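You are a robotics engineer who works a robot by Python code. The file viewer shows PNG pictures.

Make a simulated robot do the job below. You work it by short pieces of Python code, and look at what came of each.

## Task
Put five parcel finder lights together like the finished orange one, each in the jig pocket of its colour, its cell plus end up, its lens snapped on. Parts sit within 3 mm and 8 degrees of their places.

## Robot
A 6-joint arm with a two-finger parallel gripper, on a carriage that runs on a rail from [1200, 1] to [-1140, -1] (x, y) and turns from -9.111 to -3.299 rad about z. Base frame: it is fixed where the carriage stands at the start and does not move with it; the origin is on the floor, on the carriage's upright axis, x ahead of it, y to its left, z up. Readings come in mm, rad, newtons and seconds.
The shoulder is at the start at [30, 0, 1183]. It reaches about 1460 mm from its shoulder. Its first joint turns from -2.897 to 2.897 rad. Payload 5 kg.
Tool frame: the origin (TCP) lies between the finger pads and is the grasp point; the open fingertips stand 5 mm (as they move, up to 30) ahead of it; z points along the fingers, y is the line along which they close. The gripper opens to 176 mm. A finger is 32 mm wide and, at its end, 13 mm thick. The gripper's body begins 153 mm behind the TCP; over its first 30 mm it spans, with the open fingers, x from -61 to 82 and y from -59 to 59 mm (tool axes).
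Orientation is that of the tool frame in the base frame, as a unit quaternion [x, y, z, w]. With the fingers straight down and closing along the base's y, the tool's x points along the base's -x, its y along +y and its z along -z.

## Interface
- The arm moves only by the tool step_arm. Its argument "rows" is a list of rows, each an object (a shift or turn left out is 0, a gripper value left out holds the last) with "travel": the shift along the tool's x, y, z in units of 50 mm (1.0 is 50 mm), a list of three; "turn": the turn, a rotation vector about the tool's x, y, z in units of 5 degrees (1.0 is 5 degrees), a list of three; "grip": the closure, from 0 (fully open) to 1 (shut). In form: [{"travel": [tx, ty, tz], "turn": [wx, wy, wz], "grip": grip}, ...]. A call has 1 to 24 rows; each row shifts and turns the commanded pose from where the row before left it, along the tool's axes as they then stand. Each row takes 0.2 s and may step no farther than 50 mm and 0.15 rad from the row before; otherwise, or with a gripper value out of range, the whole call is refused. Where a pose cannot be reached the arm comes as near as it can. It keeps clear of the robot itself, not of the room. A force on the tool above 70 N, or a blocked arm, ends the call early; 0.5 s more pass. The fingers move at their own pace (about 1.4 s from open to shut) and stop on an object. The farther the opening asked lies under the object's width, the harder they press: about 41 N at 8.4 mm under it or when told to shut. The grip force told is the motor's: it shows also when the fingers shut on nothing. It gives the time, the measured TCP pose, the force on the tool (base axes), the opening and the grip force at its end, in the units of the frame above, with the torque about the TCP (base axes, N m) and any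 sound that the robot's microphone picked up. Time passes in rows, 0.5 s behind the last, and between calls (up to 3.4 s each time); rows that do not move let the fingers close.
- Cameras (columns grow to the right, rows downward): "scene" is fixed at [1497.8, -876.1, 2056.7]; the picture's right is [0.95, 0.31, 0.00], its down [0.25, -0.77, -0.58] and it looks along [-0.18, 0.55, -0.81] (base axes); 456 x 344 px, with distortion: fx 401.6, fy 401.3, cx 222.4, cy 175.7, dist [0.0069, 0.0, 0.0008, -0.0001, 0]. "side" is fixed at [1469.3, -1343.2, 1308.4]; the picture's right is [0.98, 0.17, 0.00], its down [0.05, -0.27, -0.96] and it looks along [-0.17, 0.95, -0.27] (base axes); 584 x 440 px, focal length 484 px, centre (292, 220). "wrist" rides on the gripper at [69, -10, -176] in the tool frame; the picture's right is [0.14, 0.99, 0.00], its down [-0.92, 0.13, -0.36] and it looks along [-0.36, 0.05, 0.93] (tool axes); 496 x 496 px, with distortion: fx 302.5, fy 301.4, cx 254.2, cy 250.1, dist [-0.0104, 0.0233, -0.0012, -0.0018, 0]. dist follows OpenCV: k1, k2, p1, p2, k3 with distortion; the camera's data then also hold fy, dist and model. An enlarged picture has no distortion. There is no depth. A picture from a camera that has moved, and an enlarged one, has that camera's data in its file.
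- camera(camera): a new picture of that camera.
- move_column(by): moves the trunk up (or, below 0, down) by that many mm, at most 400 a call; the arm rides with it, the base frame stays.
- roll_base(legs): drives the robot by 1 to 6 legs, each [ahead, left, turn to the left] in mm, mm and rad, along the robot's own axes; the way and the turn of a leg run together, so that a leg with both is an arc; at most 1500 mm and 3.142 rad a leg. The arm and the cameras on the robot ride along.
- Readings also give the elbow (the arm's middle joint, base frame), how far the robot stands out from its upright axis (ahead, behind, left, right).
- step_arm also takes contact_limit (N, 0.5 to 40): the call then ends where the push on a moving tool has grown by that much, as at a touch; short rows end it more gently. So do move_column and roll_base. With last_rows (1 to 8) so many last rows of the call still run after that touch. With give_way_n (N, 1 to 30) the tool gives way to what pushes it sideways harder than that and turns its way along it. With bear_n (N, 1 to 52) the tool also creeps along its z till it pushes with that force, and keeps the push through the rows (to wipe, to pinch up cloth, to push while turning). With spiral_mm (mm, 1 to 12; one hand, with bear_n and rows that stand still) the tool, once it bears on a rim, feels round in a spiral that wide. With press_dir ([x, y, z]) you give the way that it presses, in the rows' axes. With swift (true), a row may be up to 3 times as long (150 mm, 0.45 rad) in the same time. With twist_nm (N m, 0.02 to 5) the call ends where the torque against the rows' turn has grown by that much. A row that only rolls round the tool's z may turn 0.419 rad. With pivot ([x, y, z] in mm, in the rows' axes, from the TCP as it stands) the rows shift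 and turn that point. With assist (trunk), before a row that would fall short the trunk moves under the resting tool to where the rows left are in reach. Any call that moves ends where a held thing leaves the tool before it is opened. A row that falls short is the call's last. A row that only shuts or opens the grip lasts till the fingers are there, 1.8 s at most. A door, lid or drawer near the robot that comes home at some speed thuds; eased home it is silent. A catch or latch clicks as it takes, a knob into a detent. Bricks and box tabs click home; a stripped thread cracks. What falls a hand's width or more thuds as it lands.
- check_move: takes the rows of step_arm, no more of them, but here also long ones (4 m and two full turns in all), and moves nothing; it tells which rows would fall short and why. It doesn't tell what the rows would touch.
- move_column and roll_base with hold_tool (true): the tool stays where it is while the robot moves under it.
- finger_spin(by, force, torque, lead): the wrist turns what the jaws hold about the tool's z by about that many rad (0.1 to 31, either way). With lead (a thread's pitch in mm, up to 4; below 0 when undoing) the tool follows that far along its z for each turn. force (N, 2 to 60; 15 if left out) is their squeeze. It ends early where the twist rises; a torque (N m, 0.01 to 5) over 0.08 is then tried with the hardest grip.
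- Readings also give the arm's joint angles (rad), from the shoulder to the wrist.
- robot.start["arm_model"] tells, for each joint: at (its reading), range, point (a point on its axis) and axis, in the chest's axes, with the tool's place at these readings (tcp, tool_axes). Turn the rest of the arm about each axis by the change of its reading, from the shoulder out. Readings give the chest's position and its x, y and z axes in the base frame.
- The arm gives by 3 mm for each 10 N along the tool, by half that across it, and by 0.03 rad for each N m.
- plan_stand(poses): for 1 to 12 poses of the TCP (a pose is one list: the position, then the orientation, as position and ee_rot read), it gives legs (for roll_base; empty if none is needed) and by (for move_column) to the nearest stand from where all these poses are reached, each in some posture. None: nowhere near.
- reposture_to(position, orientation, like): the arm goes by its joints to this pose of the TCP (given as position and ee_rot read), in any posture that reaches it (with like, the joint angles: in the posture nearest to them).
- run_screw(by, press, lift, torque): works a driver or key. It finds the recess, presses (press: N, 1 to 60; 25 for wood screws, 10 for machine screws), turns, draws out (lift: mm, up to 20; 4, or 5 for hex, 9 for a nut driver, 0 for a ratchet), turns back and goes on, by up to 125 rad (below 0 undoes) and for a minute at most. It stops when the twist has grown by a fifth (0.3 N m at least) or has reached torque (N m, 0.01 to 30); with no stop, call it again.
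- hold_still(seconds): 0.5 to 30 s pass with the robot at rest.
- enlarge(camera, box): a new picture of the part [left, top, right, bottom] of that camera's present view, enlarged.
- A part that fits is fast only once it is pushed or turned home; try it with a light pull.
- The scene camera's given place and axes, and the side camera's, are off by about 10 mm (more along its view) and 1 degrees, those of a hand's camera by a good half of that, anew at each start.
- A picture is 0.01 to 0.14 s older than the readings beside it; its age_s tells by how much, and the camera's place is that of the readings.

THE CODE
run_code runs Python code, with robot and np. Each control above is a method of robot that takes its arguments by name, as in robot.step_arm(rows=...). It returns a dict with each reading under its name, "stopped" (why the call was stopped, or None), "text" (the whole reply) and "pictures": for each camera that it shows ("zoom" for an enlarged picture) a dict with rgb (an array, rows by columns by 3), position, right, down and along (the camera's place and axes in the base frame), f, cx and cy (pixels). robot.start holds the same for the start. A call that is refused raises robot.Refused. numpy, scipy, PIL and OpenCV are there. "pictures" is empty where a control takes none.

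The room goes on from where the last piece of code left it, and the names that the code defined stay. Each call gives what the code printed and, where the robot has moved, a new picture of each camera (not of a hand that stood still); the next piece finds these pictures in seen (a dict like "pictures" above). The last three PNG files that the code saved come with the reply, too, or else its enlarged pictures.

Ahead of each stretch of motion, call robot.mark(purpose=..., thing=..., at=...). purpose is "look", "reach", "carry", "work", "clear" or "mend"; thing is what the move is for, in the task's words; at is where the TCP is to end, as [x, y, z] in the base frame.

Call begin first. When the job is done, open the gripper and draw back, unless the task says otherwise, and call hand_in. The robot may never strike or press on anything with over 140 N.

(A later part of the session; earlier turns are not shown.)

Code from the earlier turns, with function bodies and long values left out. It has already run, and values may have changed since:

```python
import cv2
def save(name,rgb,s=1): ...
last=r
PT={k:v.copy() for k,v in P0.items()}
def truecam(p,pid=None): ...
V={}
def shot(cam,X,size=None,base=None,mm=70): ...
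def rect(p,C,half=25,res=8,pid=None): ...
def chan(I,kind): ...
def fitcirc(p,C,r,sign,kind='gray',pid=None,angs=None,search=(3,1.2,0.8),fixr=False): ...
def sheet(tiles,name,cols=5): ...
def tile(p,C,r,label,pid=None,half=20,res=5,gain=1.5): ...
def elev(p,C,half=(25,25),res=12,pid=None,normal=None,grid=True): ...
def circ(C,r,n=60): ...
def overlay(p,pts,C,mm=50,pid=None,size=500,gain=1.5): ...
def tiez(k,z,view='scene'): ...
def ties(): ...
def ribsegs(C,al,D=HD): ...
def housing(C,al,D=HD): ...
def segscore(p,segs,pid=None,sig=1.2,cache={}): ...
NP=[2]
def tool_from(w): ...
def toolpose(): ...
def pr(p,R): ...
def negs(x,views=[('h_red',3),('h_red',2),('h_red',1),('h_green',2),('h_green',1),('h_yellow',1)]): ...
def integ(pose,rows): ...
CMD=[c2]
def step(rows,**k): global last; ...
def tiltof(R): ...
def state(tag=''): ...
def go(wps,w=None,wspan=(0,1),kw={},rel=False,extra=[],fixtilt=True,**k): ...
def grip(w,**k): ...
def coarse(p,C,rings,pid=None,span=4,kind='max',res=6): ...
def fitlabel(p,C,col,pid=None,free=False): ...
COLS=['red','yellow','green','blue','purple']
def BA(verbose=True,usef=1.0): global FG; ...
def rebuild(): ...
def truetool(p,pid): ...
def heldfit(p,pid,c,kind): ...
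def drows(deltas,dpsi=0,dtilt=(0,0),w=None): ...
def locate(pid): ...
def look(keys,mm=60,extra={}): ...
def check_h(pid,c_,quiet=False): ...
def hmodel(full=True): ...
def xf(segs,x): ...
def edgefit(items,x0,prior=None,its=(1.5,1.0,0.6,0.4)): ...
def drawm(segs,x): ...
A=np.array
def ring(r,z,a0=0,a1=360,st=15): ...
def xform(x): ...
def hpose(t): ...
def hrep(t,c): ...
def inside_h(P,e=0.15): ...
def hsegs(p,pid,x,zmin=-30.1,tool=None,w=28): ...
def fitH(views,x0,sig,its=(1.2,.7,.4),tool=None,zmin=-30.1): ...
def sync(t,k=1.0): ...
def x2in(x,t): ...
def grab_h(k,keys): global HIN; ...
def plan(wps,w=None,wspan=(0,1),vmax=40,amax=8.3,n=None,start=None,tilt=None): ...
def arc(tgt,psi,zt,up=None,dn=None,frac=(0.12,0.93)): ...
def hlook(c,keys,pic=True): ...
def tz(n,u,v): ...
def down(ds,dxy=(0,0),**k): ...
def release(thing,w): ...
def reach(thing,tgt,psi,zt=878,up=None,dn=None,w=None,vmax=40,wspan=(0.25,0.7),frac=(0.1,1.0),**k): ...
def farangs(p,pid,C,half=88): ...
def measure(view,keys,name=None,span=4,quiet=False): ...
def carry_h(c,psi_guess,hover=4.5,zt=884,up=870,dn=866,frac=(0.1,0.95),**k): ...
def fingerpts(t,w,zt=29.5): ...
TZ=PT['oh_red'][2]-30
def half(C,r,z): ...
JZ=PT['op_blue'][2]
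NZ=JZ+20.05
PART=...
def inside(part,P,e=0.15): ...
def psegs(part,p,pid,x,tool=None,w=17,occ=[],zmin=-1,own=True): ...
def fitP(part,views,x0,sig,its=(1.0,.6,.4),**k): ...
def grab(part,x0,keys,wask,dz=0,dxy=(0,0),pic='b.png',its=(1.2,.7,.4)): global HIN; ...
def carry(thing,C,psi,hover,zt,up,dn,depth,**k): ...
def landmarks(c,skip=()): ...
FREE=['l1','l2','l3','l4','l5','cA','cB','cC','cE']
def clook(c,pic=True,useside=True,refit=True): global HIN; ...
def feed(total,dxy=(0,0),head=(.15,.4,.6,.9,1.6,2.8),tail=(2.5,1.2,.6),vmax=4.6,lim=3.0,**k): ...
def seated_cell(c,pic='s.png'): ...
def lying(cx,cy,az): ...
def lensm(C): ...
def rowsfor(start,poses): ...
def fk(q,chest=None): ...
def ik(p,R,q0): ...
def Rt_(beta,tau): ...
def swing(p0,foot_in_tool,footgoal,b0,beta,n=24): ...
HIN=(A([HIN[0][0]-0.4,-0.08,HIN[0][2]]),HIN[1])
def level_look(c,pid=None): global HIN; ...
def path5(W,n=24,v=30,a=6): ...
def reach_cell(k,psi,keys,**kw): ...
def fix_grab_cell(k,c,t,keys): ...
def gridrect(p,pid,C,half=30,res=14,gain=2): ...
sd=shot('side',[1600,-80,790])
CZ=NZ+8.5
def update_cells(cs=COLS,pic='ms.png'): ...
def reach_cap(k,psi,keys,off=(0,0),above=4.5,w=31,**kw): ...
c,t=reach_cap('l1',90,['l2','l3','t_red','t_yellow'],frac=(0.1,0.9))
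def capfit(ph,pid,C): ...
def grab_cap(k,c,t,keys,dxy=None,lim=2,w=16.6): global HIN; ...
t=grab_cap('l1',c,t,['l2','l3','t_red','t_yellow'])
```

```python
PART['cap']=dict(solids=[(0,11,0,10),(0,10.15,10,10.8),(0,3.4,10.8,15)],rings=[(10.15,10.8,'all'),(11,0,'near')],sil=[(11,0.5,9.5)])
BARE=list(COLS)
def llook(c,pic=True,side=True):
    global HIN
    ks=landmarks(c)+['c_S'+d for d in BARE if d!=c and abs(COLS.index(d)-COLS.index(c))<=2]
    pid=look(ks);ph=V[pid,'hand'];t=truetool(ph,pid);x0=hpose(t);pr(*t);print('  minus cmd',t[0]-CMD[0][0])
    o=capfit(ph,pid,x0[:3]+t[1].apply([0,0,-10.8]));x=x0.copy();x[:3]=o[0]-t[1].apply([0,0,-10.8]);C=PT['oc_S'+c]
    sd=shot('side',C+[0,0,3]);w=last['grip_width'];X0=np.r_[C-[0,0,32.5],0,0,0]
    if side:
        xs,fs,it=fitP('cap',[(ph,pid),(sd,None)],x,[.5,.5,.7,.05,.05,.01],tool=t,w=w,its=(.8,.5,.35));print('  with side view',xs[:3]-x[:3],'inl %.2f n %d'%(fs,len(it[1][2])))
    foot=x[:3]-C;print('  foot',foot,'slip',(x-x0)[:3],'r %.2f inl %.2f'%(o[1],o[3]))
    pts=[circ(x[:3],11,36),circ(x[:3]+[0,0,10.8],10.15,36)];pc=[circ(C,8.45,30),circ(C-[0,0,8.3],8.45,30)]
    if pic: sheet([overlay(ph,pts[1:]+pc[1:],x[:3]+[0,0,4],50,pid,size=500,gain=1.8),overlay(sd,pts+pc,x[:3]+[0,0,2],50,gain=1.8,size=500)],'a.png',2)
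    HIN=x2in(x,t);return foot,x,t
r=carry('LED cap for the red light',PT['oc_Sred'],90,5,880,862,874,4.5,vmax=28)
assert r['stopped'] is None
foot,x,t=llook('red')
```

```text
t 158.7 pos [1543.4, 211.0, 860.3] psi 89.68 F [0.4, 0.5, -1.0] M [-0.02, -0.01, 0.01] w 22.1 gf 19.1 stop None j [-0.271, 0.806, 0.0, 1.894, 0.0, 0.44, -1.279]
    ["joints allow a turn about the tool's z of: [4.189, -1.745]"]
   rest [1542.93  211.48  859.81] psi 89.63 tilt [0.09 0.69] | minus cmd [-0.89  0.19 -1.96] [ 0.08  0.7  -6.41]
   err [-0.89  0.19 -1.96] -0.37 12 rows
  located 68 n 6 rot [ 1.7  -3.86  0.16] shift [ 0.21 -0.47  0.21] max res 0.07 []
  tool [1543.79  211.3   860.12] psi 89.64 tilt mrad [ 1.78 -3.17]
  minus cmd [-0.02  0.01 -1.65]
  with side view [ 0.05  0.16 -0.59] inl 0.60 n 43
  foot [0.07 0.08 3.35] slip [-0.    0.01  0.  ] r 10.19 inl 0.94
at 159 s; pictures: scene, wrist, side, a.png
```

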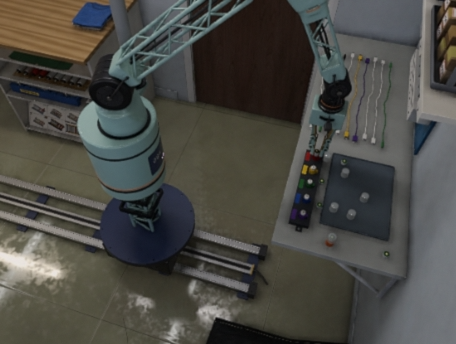

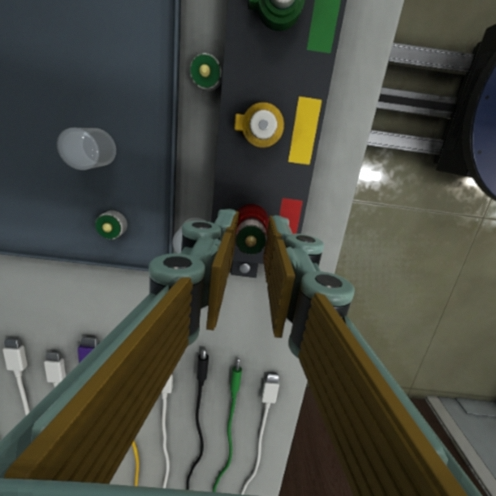

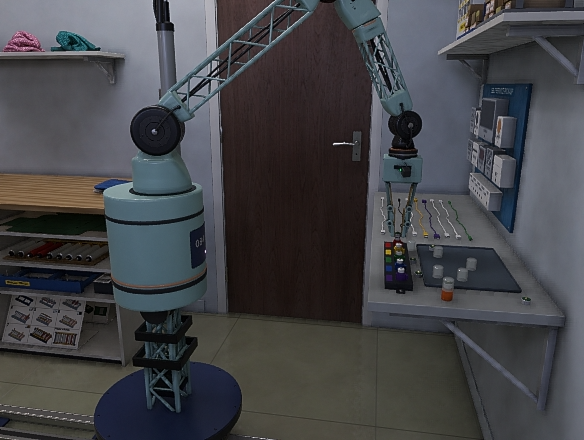

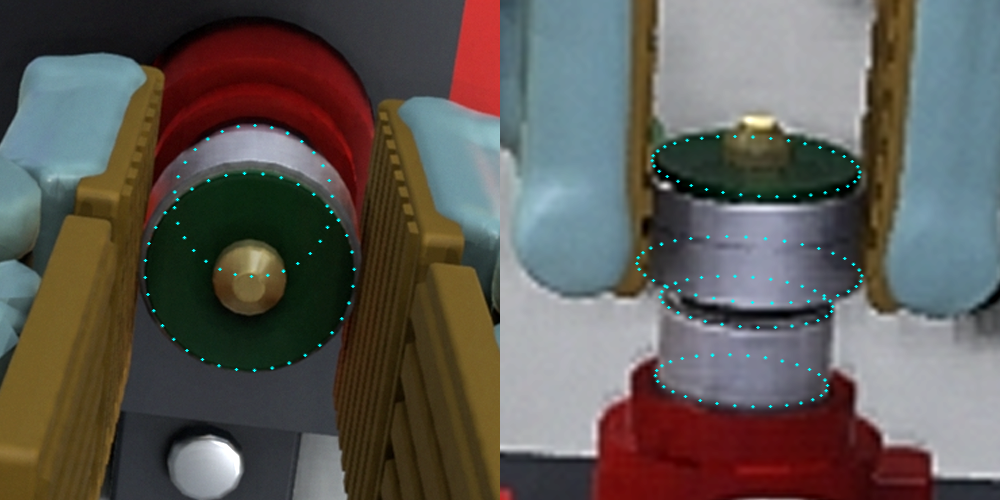

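```python
r=down([.8,.9,.7,.6,.6,.8,1.0,.9,.7,.6,.5,.5,.5],contact_limit=3)
foot,x,t=llook('red',side=False)
```

```text
t 162.0 pos [1543.4, 212.6, 854.0] psi 89.68 F [-0.6, 0.0, 0.5] M [-0.02, 0.01, 0.01] w 22.1 gf 20.0 stop stopped in row 13: the force on the tool changed by as much as was asked; the commanded pose now lies on the row's line, as far along as the tool got j [-0.271, 0.817, 0.0, 1.894, 0.0, 0.429, -1.278]
    ["joints allow a turn about the tool's z of: [4.189, -1.745]", "stopped in row 13: the force on the tool changed by as much as was asked; the commanded pose now lies on the row's line, as far along as the tool got"]
  located 69 n 5 rot [ 1.14  0.31 -0.76] shift [ 0.62 -0.33 -0.72] max res 0.10 []
  tool [1544.09  211.92  852.84] psi 89.66 tilt mrad [-0.03 -3.74]
  minus cmd [0.27 0.63 0.17]
  foot [ 0.39  0.64 -3.93] slip [ 0.   -0.01  0.  ] r 10.18 inl 0.97
at 162 s; pictures: scene, wrist, side, a.png
```

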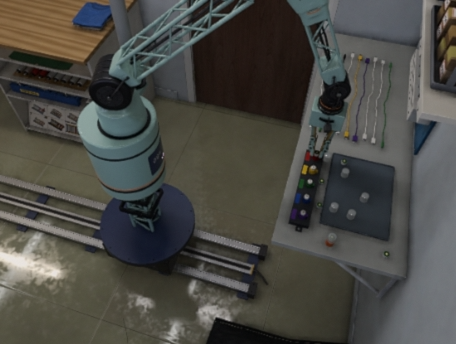

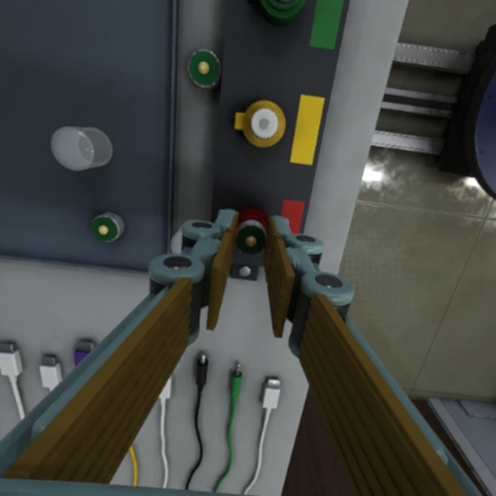

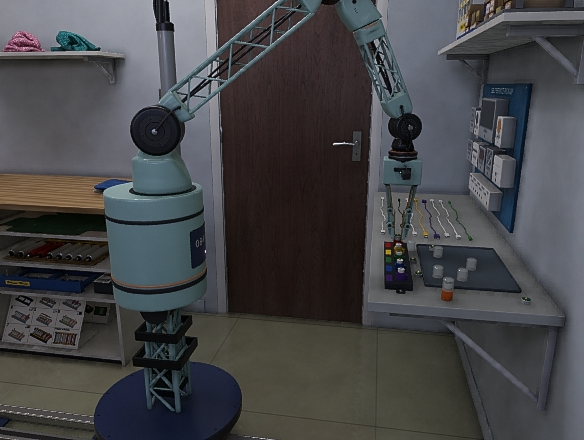

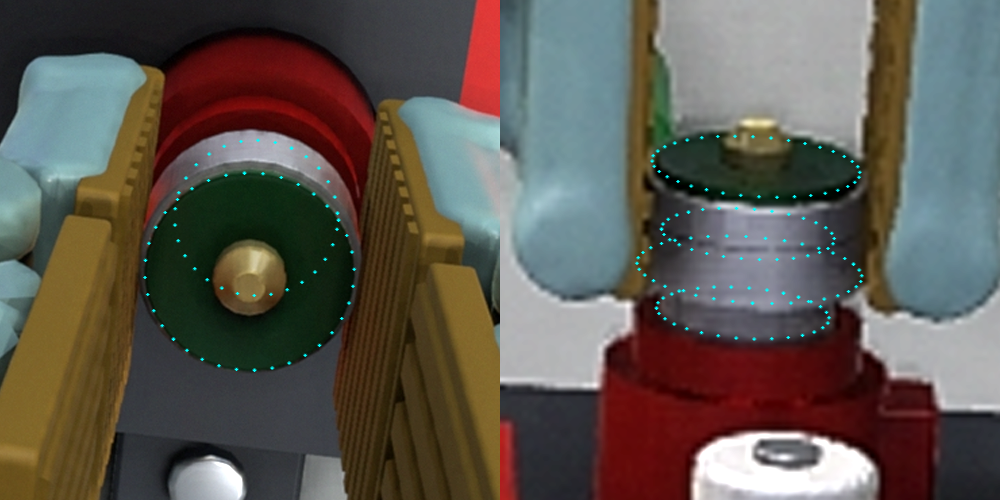

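```python
def seated_cap(c,pic='s.png'):
    C=PT['oc_S'+c];sd=shot('side',C);sc=shot('scene',C)
    x,f,items=fitP('cap',[(sd,None),(sc,None)],[*(C+[0,0,-4.5]),0,0,0],[1,1,2,1,1,.01],its=(1.5,1,.6,.4))
    print('  cap on',c,': foot',x[:3]-PT['op_'+c]+[0,0,10],'tilt',x[3:5],'inl %.2f'%f)
    sheet([overlay(p,drawm(s,x),C,45,size=400,gain=1.6) for p,_,s in items],pic,2);return x
CMD[0]=t;BARE.remove('red')
release('LED cap on the red light',31)
FREE.remove('l2');KS=['l3','t_red','t_yellow','t_green','c_Syellow','c_Sgreen']
c,t=reach_cap('l2',90,KS,zt=882,up=874,dn=858,vmax=28,above=4)
xs=seated_cap('red')
assert abs(c[0])<3 and abs(c[1])<3
t=grab_cap('l2',c,t,KS)
assert abs(last['grip_width']-22)<1
r=carry('LED cap for the yellow light',PT['oc_Syellow'],90,5,880,866,874,4.5,vmax=28)
assert r['stopped'] is None
foot,x,t=llook('yellow')
```

```text
t 162.6 pos [1543.4, 213.0, 853.9] psi 89.68 F [-0.6, 0.0, -0.5] M [-0.04, -0.02, 0.02] w 31.0 gf 0.0 stop None j [-0.267, 0.817, 0.0, 1.894, 0.021, 0.431, -1.3]
    ['mean force: [-0.36, 0.47, 0.11]', "joints allow a turn about the tool's z of: [4.189, -1.745]"]
t 165.0 pos [1659.1, 232.3, 818.1] psi 90.24 F [0.0, 0.5, -0.2] M [0.0, -0.01, 0.02] w 31.3 gf 0.0 stop None j [-0.253, 0.965, 0.0, 1.585, 0.017, 0.595, -1.319]
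    ["joints allow a turn about the tool's z of: [4.189, -1.571]"]
   rest [1658.32  233.49  818.  ] psi 90.18 tilt [9.22 4.36] | minus cmd [-2.04  1.39 -0.21] [9.22 4.35 3.07]
   err [-2.04  1.39 -0.21] 0.18 11 rows
  located 70 n 3 rot [-1.33 -0.9  -4.99] shift [ 0.63 -0.1  -0.55] max res 1.17 ['l3', 't_red', 'l2']
  tool [1659.45  233.2   817.35] psi 89.89 tilt mrad [7.91 3.42]
  cap foot in tool [ 1.36 -1.02 33.13] minus cmd [-0.91  1.1  -0.86]
  cap on red : foot [-0.16  2.32 34.44] tilt [3.14 0.01] inl 0.66
t 167.7 pos [1659.3, 231.8, 814.0] psi 90.24 F [-0.5, 0.1, 1.1] M [0.01, -0.01, -0.03] w 30.6 gf 0.0 stop None j [-0.251, 0.97, 0.0, 1.581, 0.017, 0.59, -1.321]
    ["joints allow a turn about the tool's z of: [4.189, -1.571]", 'a touch in row 9; it went on from row 10']
  located 71 n 3 rot [-0.5  -0.53 -1.8 ] shift [ 0.42  0.37 -0.7 ] max res 0.44 ['t_red', 'l2']
  cap foot in tool [ 0.48  0.39 29.07]
t 168.5 pos [1659.3, 231.8, 814.0] psi 90.24 F [0.3, -0.1, 0.1] M [0.02, -0.02, 0.03] w 21.8 gf 21.1 stop None j [-0.251, 0.97, 0.0, 1.581, 0.017, 0.59, -1.321]
    ['mean force: [-0.03, 0.05, 0.26]', "joints allow a turn about the tool's z of: [4.189, -1.571]"]
  located 72 n 2 rot [-0.36 -0.68 -3.16] shift [0.92 0.38 0.16] max res 0.02 []
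  tool [1661.41  232.3   814.15] psi 89.97 tilt mrad [8.11 1.34]
  held: foot in tool [ 0.02 -0.25 29.07] r 10.23 inl 0.98
t 171.4 pos [1546.0, 139.0, 861.8] psi 90.16 F [0.2, -0.4, -0.3] M [-0.04, -0.03, -0.02] w 21.8 gf 20.5 stop None j [-0.175, 0.794, 0.0, 1.927, 0.0, 0.424, -1.382]
    ["joints allow a turn about the tool's z of: [4.363, -1.571]"]
   rest [1543.76  141.41  861.77] psi 90.25 tilt [-0.85  3.03] | minus cmd [-1.28  2.86  1.02] [-0.85  3.03  4.34]
   err [-1.28  2.86  1.02] 0.25 12 rows
  located 73 n 6 rot [ 1.8  -0.87 -2.65] shift [ 1.43 -2.69 -0.21] max res 0.08 []
  tool [1545.52  139.05  861.68] psi 90.10 tilt mrad [0.96 2.16]
  minus cmd [0.48 0.5  0.92]
  with side view [0.15 0.19 0.08] inl 0.71 n 40
  foot [0.36 0.58 5.92] slip [-0.05  0.05  0.  ] r 10.24 inl 1.00
at 171 s; pictures: scene, wrist, side, s.png, b.png, a.png
```

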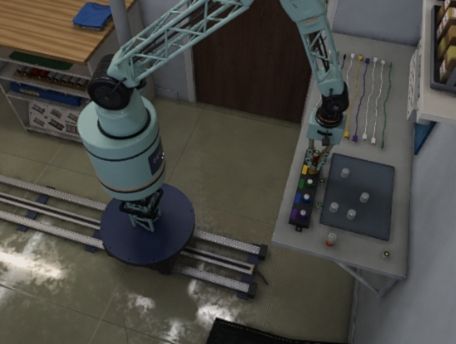

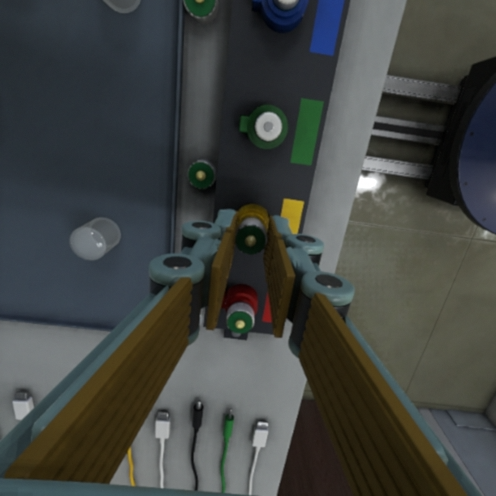

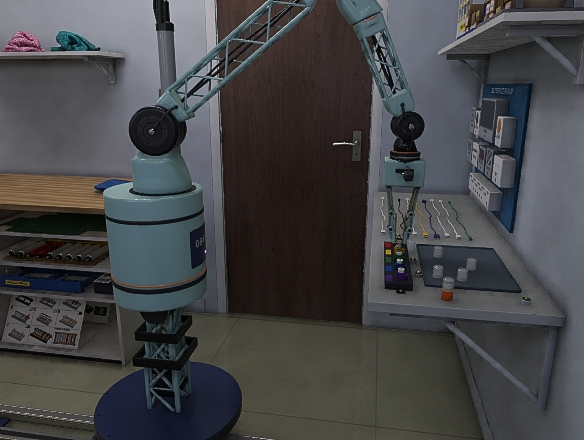

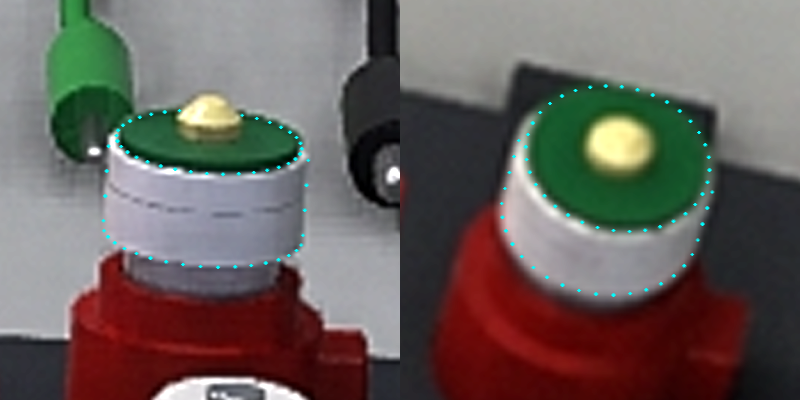

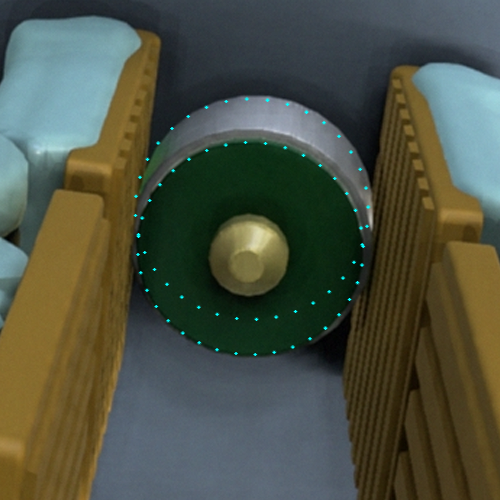

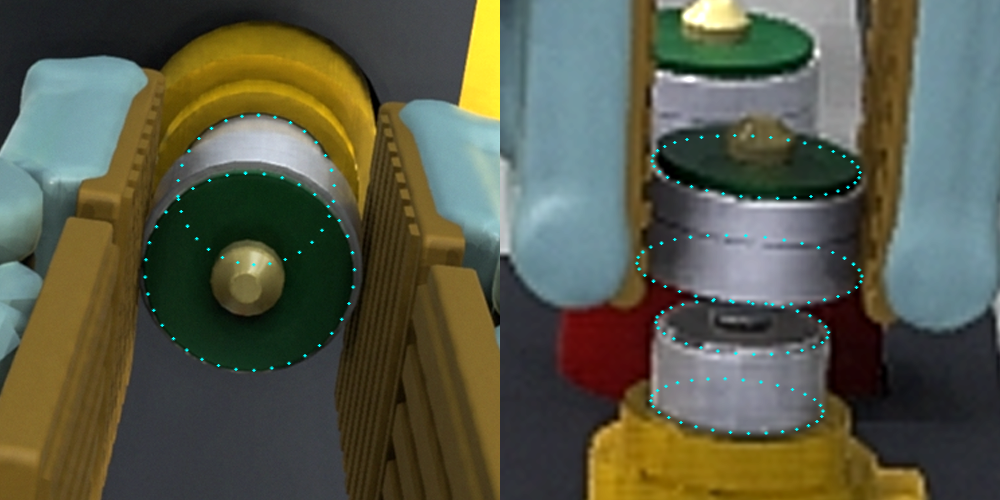

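```python
PART['capT']=dict(solids=PART['cap']['solids'],rings=[(10.15,10.8,'all'),(11,0,'near'),(11,6,'near'),(3.45,12.6,'all')],sil=[])
def captilt(c,x,t,pid=None):
    pid=pid or NP[0];ph=V[pid,'hand'];C=PT['oc_S'+c];sd=shot('side',C+[0,0,3]);w=last['grip_width'];rs=[]
    for ty in (0,3.5):
        x0=x.copy();x0[4]=ty;x0[0]-=10.8*np.radians(ty)
        xs,fs,it=fitP('capT',[(ph,pid),(sd,None),(sd,None)],x0,[1,1,1,3,3,.01],tool=t,w=w,its=(.7,.5,.35));rs.append((fs,xs,it));print('  ',xs[:3]-C,xs[3:5],'%.2f'%fs)
    fs,xs,it=max(rs,key=lambda r:r[0])
    sheet([overlay(p,drawm(s,xs),xs[:3]+[0,0,4],36,pd,size=600,gain=2) for p,pd,s in it[:2]],'a.png',2);return xs,sd
xs,sd=captilt('yellow',x,t)
xc,fc,it=fitP('cell',[(sd,None)],np.r_[PT['oc_Syellow']-[0,0,32.5],0,0,0],[1,.01,.01,.01,.01,.01],zmin=25,its=(.6,.4));print('cell in side view',xc[:2]-PT['oc_Syellow'][:2],fc)
```

```text
[0.19 1.47 6.39] [4.56 1.83] 0.69
   [0.14 1.44 6.39] [4.4  2.06] 0.68
cell in side view [-0.02  0.  ] 0.72
at 171 s; pictures: a.png
```

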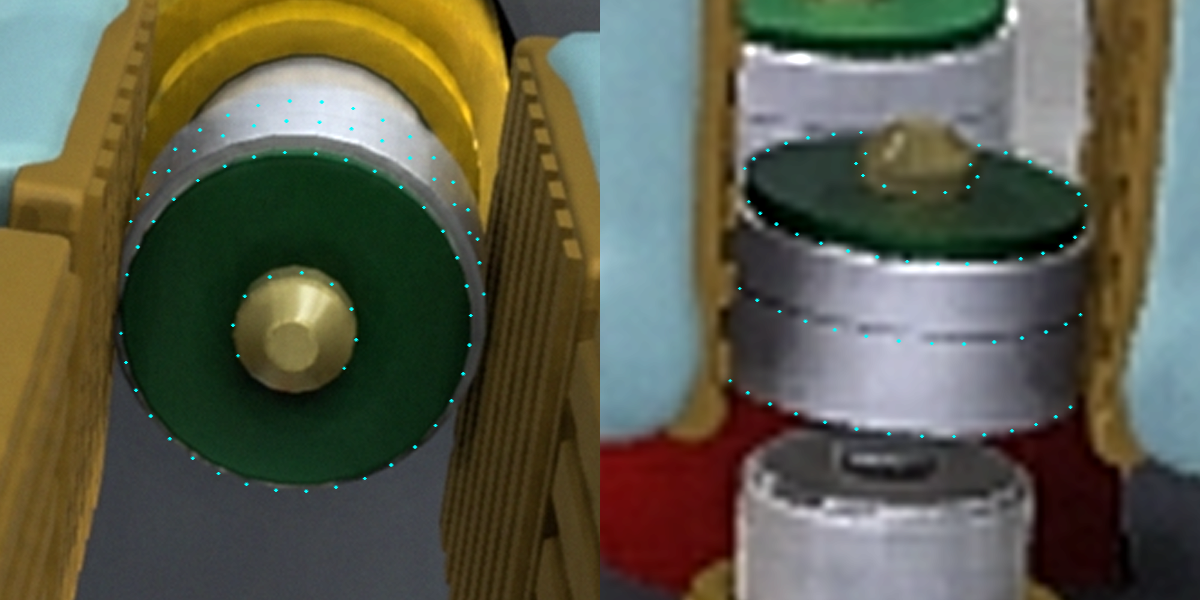

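```python
sync(t,0.4)
r=down([1.3,1.6,1.3,.8,.6,.5,.6,.8,1.0,.9,.7,.6,.5,.5,.5],(0,-0.4),contact_limit=3)
foot,x,t=llook('yellow',side=False)
```

```text
t 174.7 pos [1545.7, 139.3, 851.8] psi 90.16 F [0.3, 0.6, 0.3] M [-0.03, 0.05, -0.01] w 21.8 gf 20.2 stop stopped in row 14: the force on the tool changed by as much as was asked; the commanded pose now lies on the row's line, as far along as the tool got j [-0.173, 0.808, 0.0, 1.927, 0.0, 0.41, -1.386]
    ["joints allow a turn about the tool's z of: [4.363, -1.571]", "stopped in row 14: the force on the tool changed by as much as was asked; the commanded pose now lies on the row's line, as far along as the tool got"]
  located 74 n 4 rot [ 1.12 -2.4  -2.14] shift [ 0.95 -0.34  0.34] max res 0.09 []
  tool [1545.79  138.56  851.2 ] psi 90.14 tilt mrad [-0.94  2.69]
  minus cmd [0.56 0.21 2.28]
  foot [ 0.6   0.01 -4.55] slip [-0.02 -0.02  0.  ] r 10.27 inl 1.00
at 175 s; pictures: scene, wrist, side, a.png
```

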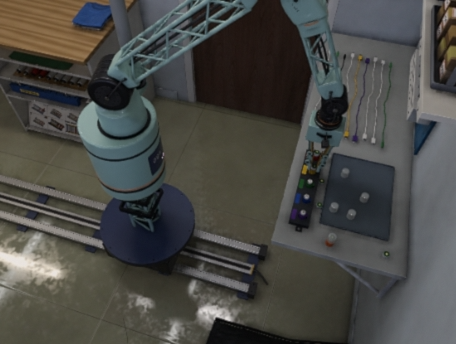

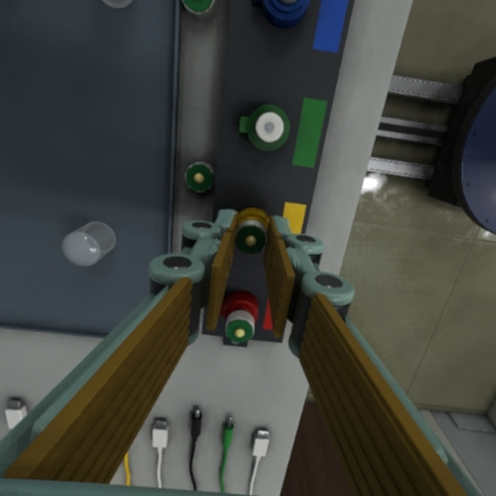

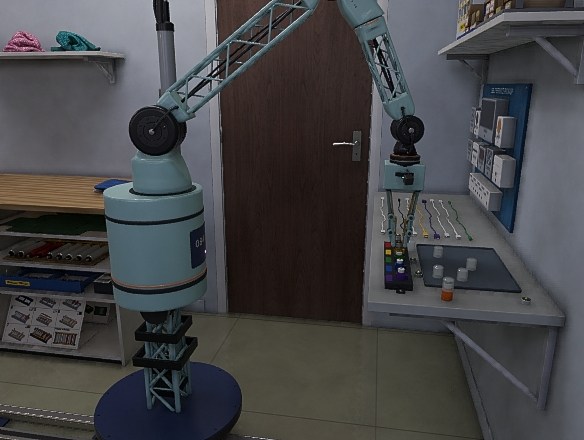

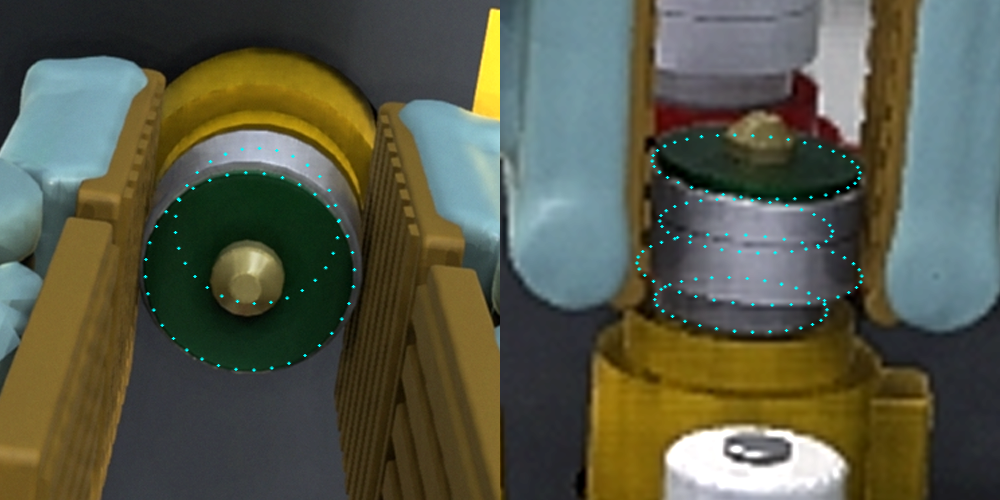

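```python
CMD[0]=t;BARE.remove('yellow')
release('LED cap on the yellow light',31)
FREE.remove('l3')
def lane_look(k,keys):
    pid=look(keys+[k]);t=truetool(V[pid,'hand'],pid);pr(*t);c=t[1].inv().apply(PT['o'+k]-[0,0,10.8]-t[0])
    P=t[0]+t[1].apply([[sx,sy,29.8] for sx in (16,-16) for sy in (-28.5,28.5)])
    print('  cap foot in tool',c,'minus cmd',t[0]-CMD[0][0]);print('  gap to jig',(P[:2,0]-(1576.6+(109-P[:2,1])*0.0015)),'gap to tray',1609.75-P[2:,0],'tips z %.2f'%P[:,2].mean())
    sf=shot('side',t[0]-[0,0,28])
    sheet([overlay(V[pid,'hand'],[],t[0]+t[1].apply([0,0,24]),62,pid,size=550,gain=1.8),overlay(sf,fingerpts(t,last['grip_width'],29.8),t[0]-[0,0,28],70,size=550,gain=1.8)],'a.png',2)
    return c,t
h=PT['ol3']
reach('LED cap',[1593.6,h[1],833],0.1,zt=880,up=874,dn=866,vmax=28,frac=(0.08,0.9))
KS=['l4','t_red','t_yellow','t_green','t_blue','c_Sgreen','c_Sblue']
c,t=lane_look('l3',KS);xs=seated_cap('yellow')
```

```text
t 175.2 pos [1545.7, 139.4, 851.8] psi 90.16 F [-1.1, -0.3, 0.4] M [-0.01, -0.03, 0.03] w 31.3 gf 0.8 stop None j [-0.173, 0.808, 0.0, 1.927, 0.0, 0.41, -1.386]
    ['mean force: [-0.33, -0.02, 0.17]', "joints allow a turn about the tool's z of: [4.363, -1.571]"]
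t 178.7 pos [1594.8, 109.6, 833.5] psi -0.00 F [-0.4, 0.0, -1.1] M [-0.03, 0.05, -0.01] w 31.3 gf 0.0 stop None j [-0.122, 0.864, 0.0, 1.827, 0.005, 0.449, 0.133]
    ["joints allow a turn about the tool's z of: [2.793, -3.142]"]
   rest [1594.91  108.43  833.25] psi 0.18 tilt [ 1.8  -1.93] | minus cmd [ 1.31 -0.5   0.25] [ 1.8  -1.94  1.36]
   err [ 1.31 -0.5   0.25] 0.08 15 rows
  located 75 n 8 rot [ 0.42 -0.46 -2.7 ] shift [-0.52  0.22  0.25] max res 0.29 ['c_Sblue']
  tool [1594.49  108.54  833.54] psi 0.02 tilt mrad [ 2.22 -2.4 ]
  cap foot in tool [ 5.    0.27 53.31] minus cmd [ 0.89 -0.39  0.54]
  gap to jig [1.93 1.99] gap to tray [-0.82 -0.8 ] tips z 803.74
  cap on yellow : foot [ 1.1   0.26 34.63] tilt [4.21 0.2 ] inl 0.63
at 179 s; pictures: scene, wrist, side, a.png, s.png
```

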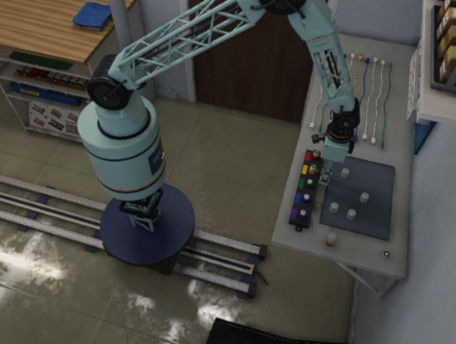

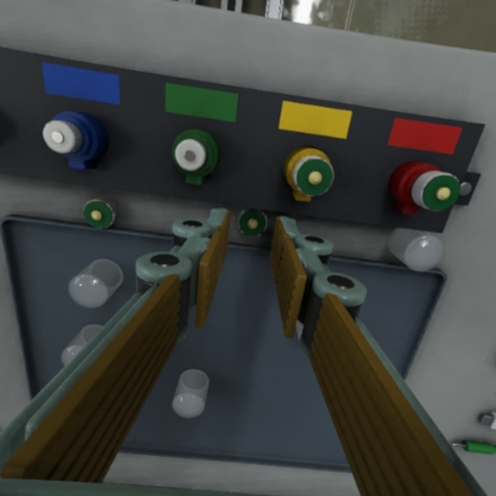

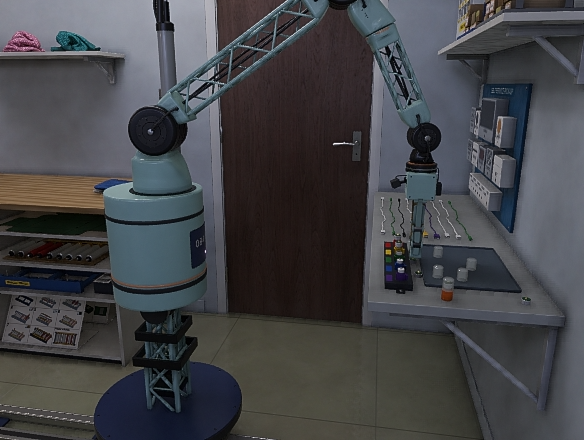

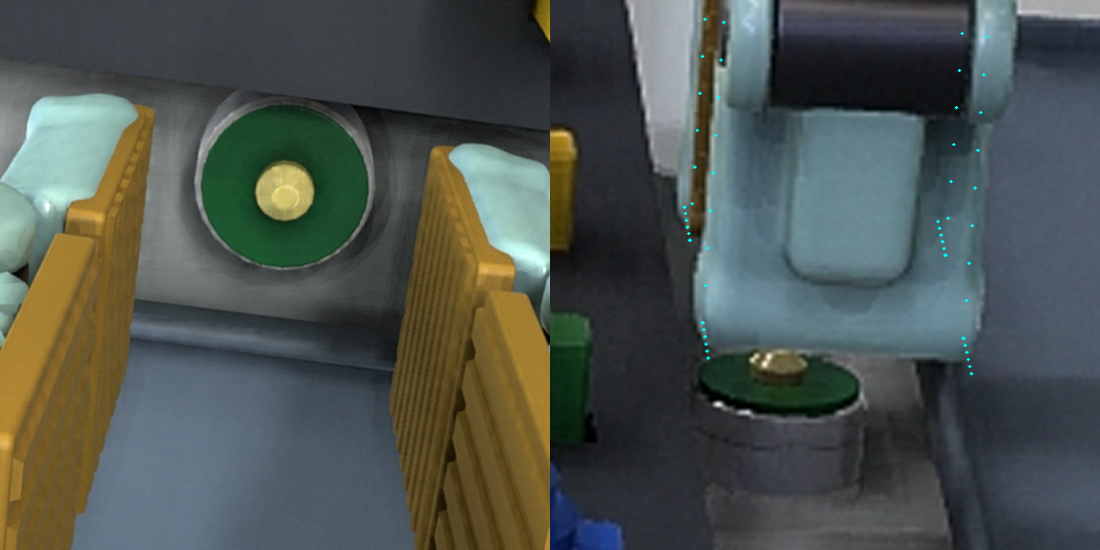

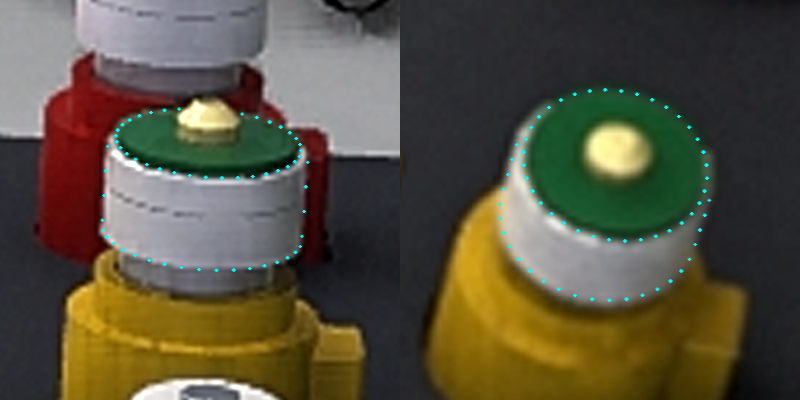

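```python
sync(t,0.5)
r=step(drows([[0,0.2,-2.5],[0,0,-3.5],[0,0,-2.5],[-0.3,0,-1.0],[-0.45,0,-0.3],[-0.45,0,0],[-0.4,0,0]]),contact_limit=2.5)
c,t=lane_look('l3',KS)
```

```text
t 180.2 pos [1592.9, 108.3, 823.7] psi -0.00 F [-0.1, 0.2, -0.7] M [-0.03, -0.02, 0.03] w 31.3 gf 0.0 stop None j [-0.124, 0.876, 0.0, 1.829, 0.003, 0.433, 0.134]
    ["joints allow a turn about the tool's z of: [2.793, -3.142]"]
  located 76 n 8 rot [ 0.66 -0.3  -0.69] shift [ 0.63 -0.4  -0.78] max res 0.25 ['c_Sblue']
  tool [1593.13  109.11  823.68] psi 0.08 tilt mrad [ 1.73 -3.46]
  cap foot in tool [ 3.66 -0.24 43.44] minus cmd [0.68 0.17 0.21]
  gap to jig [0.63 0.63] gap to tray [0.48 0.56] tips z 793.88
at 180 s; pictures: scene, wrist, side, a.png
```

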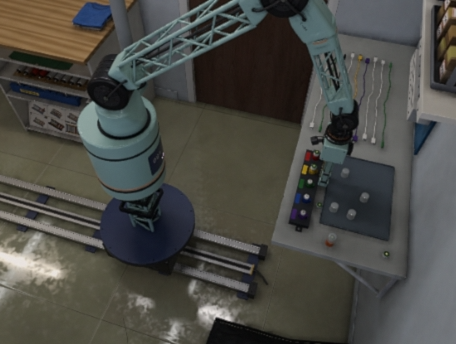

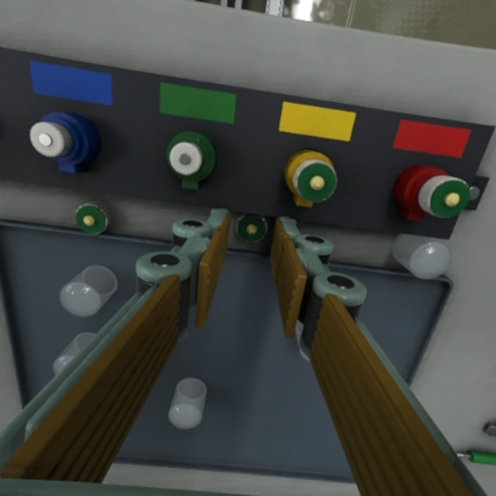

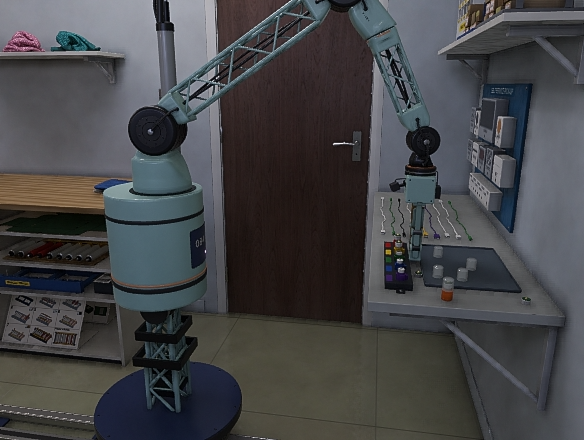

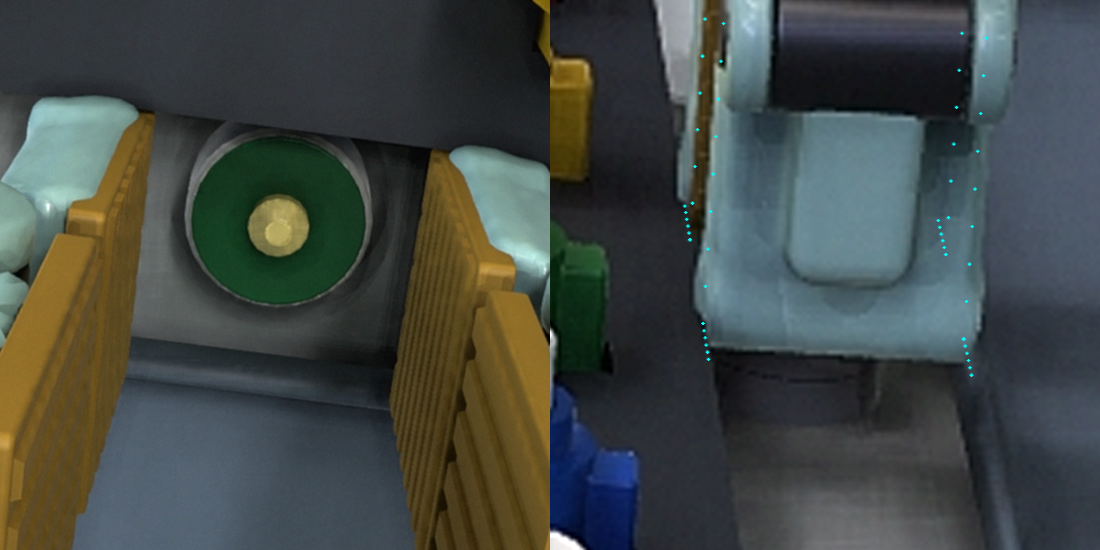

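```python
ds=[1.4,1.6,1.2,.8,.7,.8,1.2,1.6,1.5,1.0,.7,.6,.6,.6,.6]
rows=drows([[-0.25*(i==0),0,-d] for i,d in enumerate(ds)])+drows([[0,0,0.7]])
r=step(rows,contact_limit=2.5,last_rows=1)
c,t=lane_look('l3',KS)
```

```text
t 181.7 pos [1592.6, 107.8, 823.8] psi -0.00 F [3.3, -0.4, -1.5] M [-0.03, 0.01, -0.03] w 31.3 gf 0.6 stop None j [-0.124, 0.874, 0.0, 1.831, 0.003, 0.433, 0.134]
    ["joints allow a turn about the tool's z of: [2.793, -3.142]", 'a touch in row 3; it went on from row 16']
  located 77 n 8 rot [ 0.59 -0.86 -0.58] shift [ 0.47 -0.37 -0.82] max res 0.24 ['c_Sblue']
  tool [1592.69  108.7   823.68] psi 0.03 tilt mrad [ 1.35 -4.12]
  cap foot in tool [ 3.25  0.18 43.44] minus cmd [ 0.49 -0.24 14.41]
  gap to jig [0.18 0.24] gap to tray [0.93 0.95] tips z 793.88
at 182 s; pictures: scene, wrist, side, a.png
```

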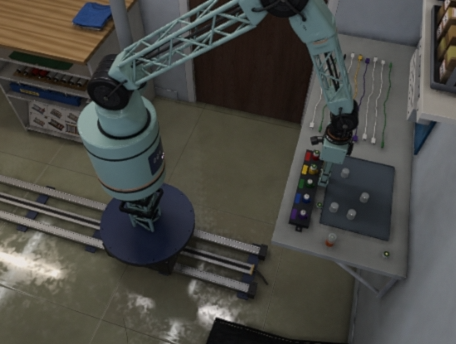

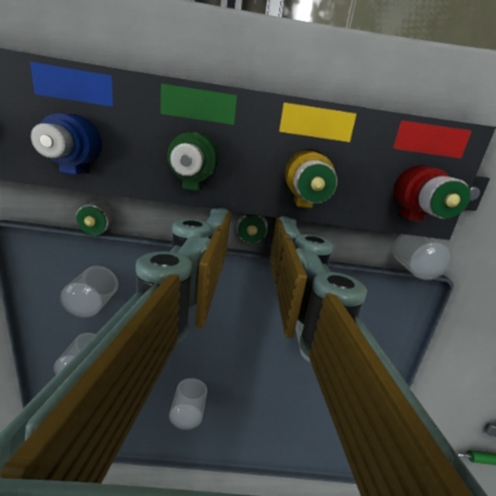

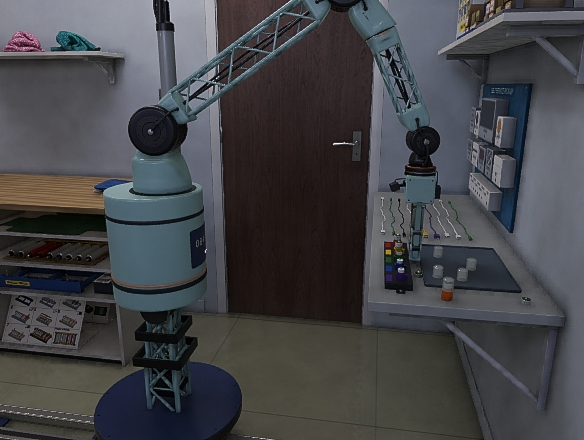

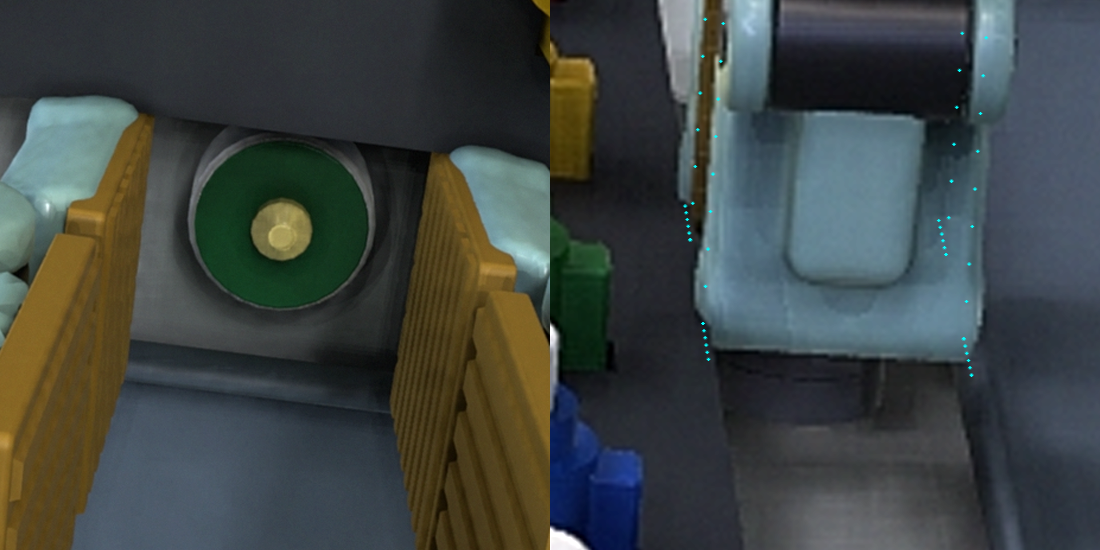

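```python
CMD[0]=(t[0]+[-0.4,0,0],t[1])
ds=[0.6,1.6,1.6,1.0,.8,.8,1.2,1.6,1.5,1.0,.7,.6,.6,.6,.6]
rows=drows([[0.4*(i==0),0,-d] for i,d in enumerate(ds)])+drows([[0,0,0.7]])
r=step(rows,contact_limit=4.5,last_rows=1)
c,t=lane_look('l3',KS)
```

```text
t 183.6 pos [1593.4, 109.4, 821.7] psi 0.00 F [3.6, 1.6, -1.9] M [0.02, -0.14, -0.1] w 31.3 gf 0.6 stop None j [-0.124, 0.878, 0.0, 1.833, 0.002, 0.426, 0.136]
    ["joints allow a turn about the tool's z of: [2.793, -3.142]", 'a touch in row 5; it went on from row 16']
  located 78 n 8 rot [-0.45 -0.35 -0.08] shift [-0.13 -0.7   0.1 ] max res 0.31 ['c_Sblue']
  tool [1592.71  109.04  821.11] psi 0.03 tilt mrad [ 1.69 -4.25]
  cap foot in tool [ 3.27 -0.17 40.88] minus cmd [ 0.02  0.34 11.54]
  gap to jig [0.21 0.26] gap to tray [0.9  0.93] tips z 791.31
at 184 s; pictures: scene, wrist, side, a.png
```

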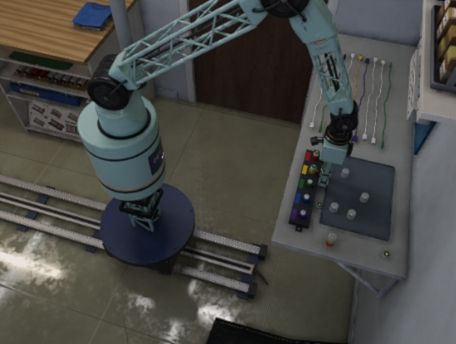

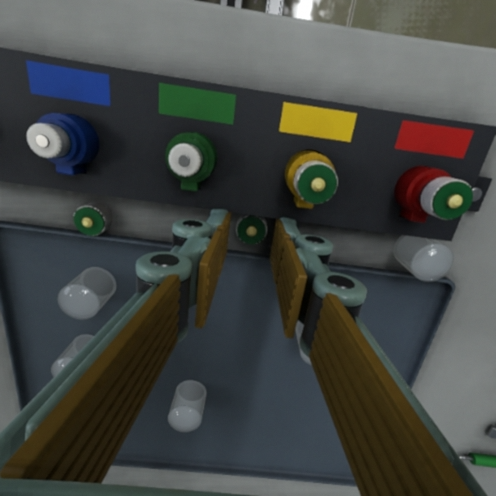

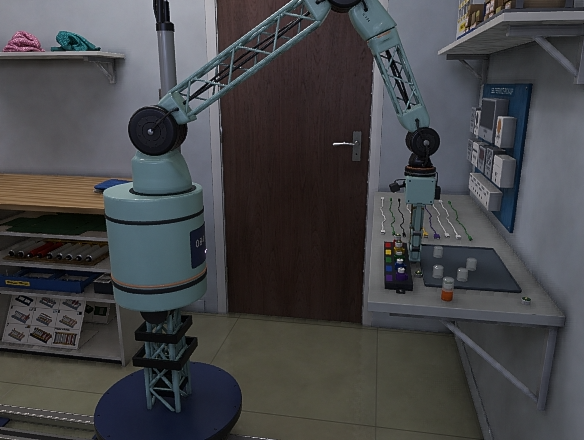

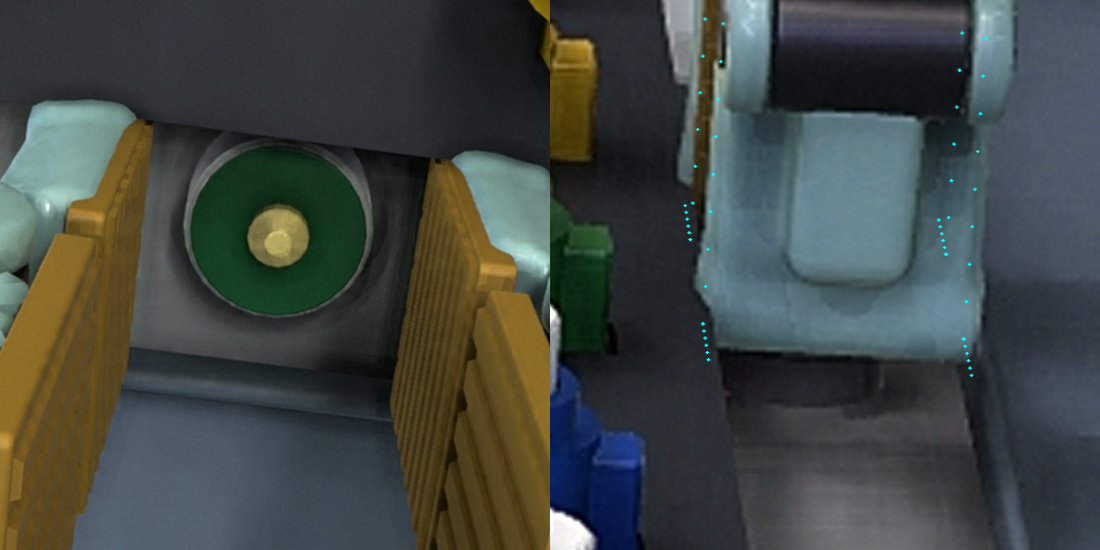

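```python
c,t=lane_look('l3',KS); print(last['force'], CMD[0][0])
```

```text
located 79 n 8 rot [-0.45 -0.34 -0.08] shift [-0.13 -0.7   0.09] max res 0.31 ['c_Sblue']
  tool [1592.71  109.04  821.11] psi 0.03 tilt mrad [ 1.69 -4.24]
  cap foot in tool [ 3.27 -0.17 40.88] minus cmd [ 0.02  0.34 11.53]
  gap to jig [0.21 0.26] gap to tray [0.9  0.93] tips z 791.31
Traceback (most recent call last):
  File "code103", line 1, in <module>
    c,t=lane_look('l3',KS); print(last['force'], CMD[0][0])
                                  ~~~~^^^^^^^^^
KeyError: 'force'
at 184 s; pictures: a.png
```

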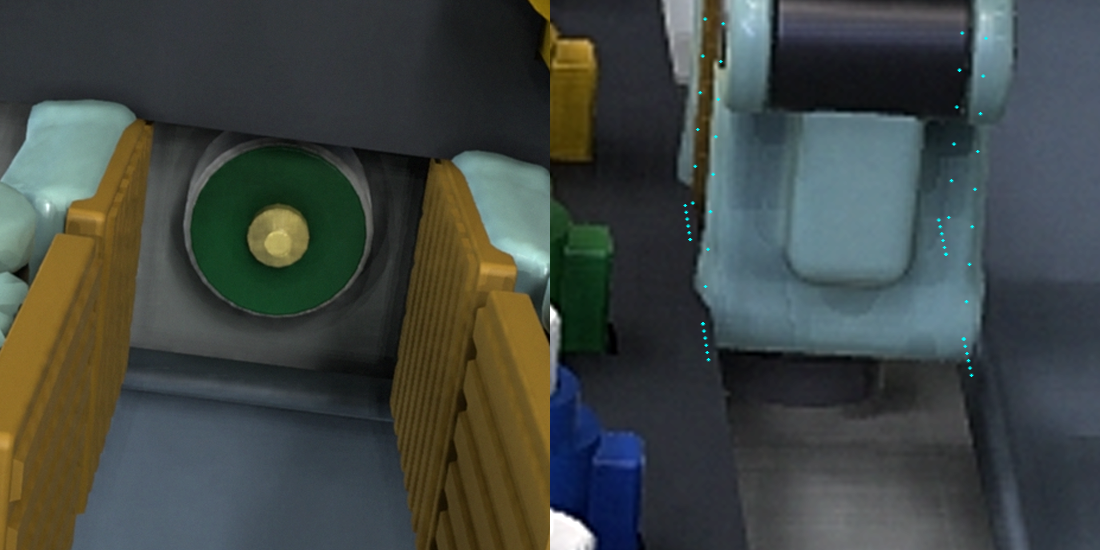

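```python
CMD[0]=(t[0]+[-0.5,0,0],t[1])
robot.mark(purpose='reach',thing='LED cap',at=[1593.2,109.0,810.5])
rows=drows([[0.7,0,-0.3]]+[[0.03,0,-1.2]]*7+[[0,0,-0.6]]*7)+drows([[0,0,0.7]])
r=step(rows,contact_limit=5,last_rows=1);print(r['text'][:420])
c,t=lane_look('l3',KS)
```

```text
t 187.2 pos [1594.1, 109.4, 810.9] psi 0.00 F [-0.3, 0.5, -0.1] M [-0.01, -0.03, -0.01] w 31.3 gf 0.0 stop None j [-0.122, 0.894, 0.0, 1.829, 0.005, 0.417, 0.133]
    ["joints allow a turn about the tool's z of: [2.793, -3.142]"]
time: 187.2
position: [1594.1, 109.4, 810.9]
ee_rot: [0.0, 1.0, 0.002, 0.001]
wrist_force: [-0.3, 0.5, -0.1]
moment: [-0.01, -0.03, -0.01]
grip_width: 31.3
grip_force: 0.0
joint angles: [-0.122, 0.894, 0.0, 1.829, 0.005, 0.417, 0.133]
elbow: [1363.6, 75.2, 1555.2]
joints allow a turn about the tool's z of: [2.793, -3.142]
trunk travel left (down, up): [-150.0, 200.0]
robot x, y, heading: [804.9, 0.0, 0.018]
stands ou
  located 80 n 8 rot [-0.46 -1.36 -1.32] shift [-0.16 -0.65 -0.43] max res 0.30 ['c_Sblue']
  tool [1592.9   108.52  810.88] psi 0.08 tilt mrad [ 2.16 -2.74]
  cap foot in tool [ 3.37  0.35 30.65] minus cmd [-0.22 -0.51  1.97]
  gap to jig [0.38 0.39] gap to tray [0.73 0.81] tips z 781.08
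at 187 s; pictures: scene, wrist, side, a.png
```

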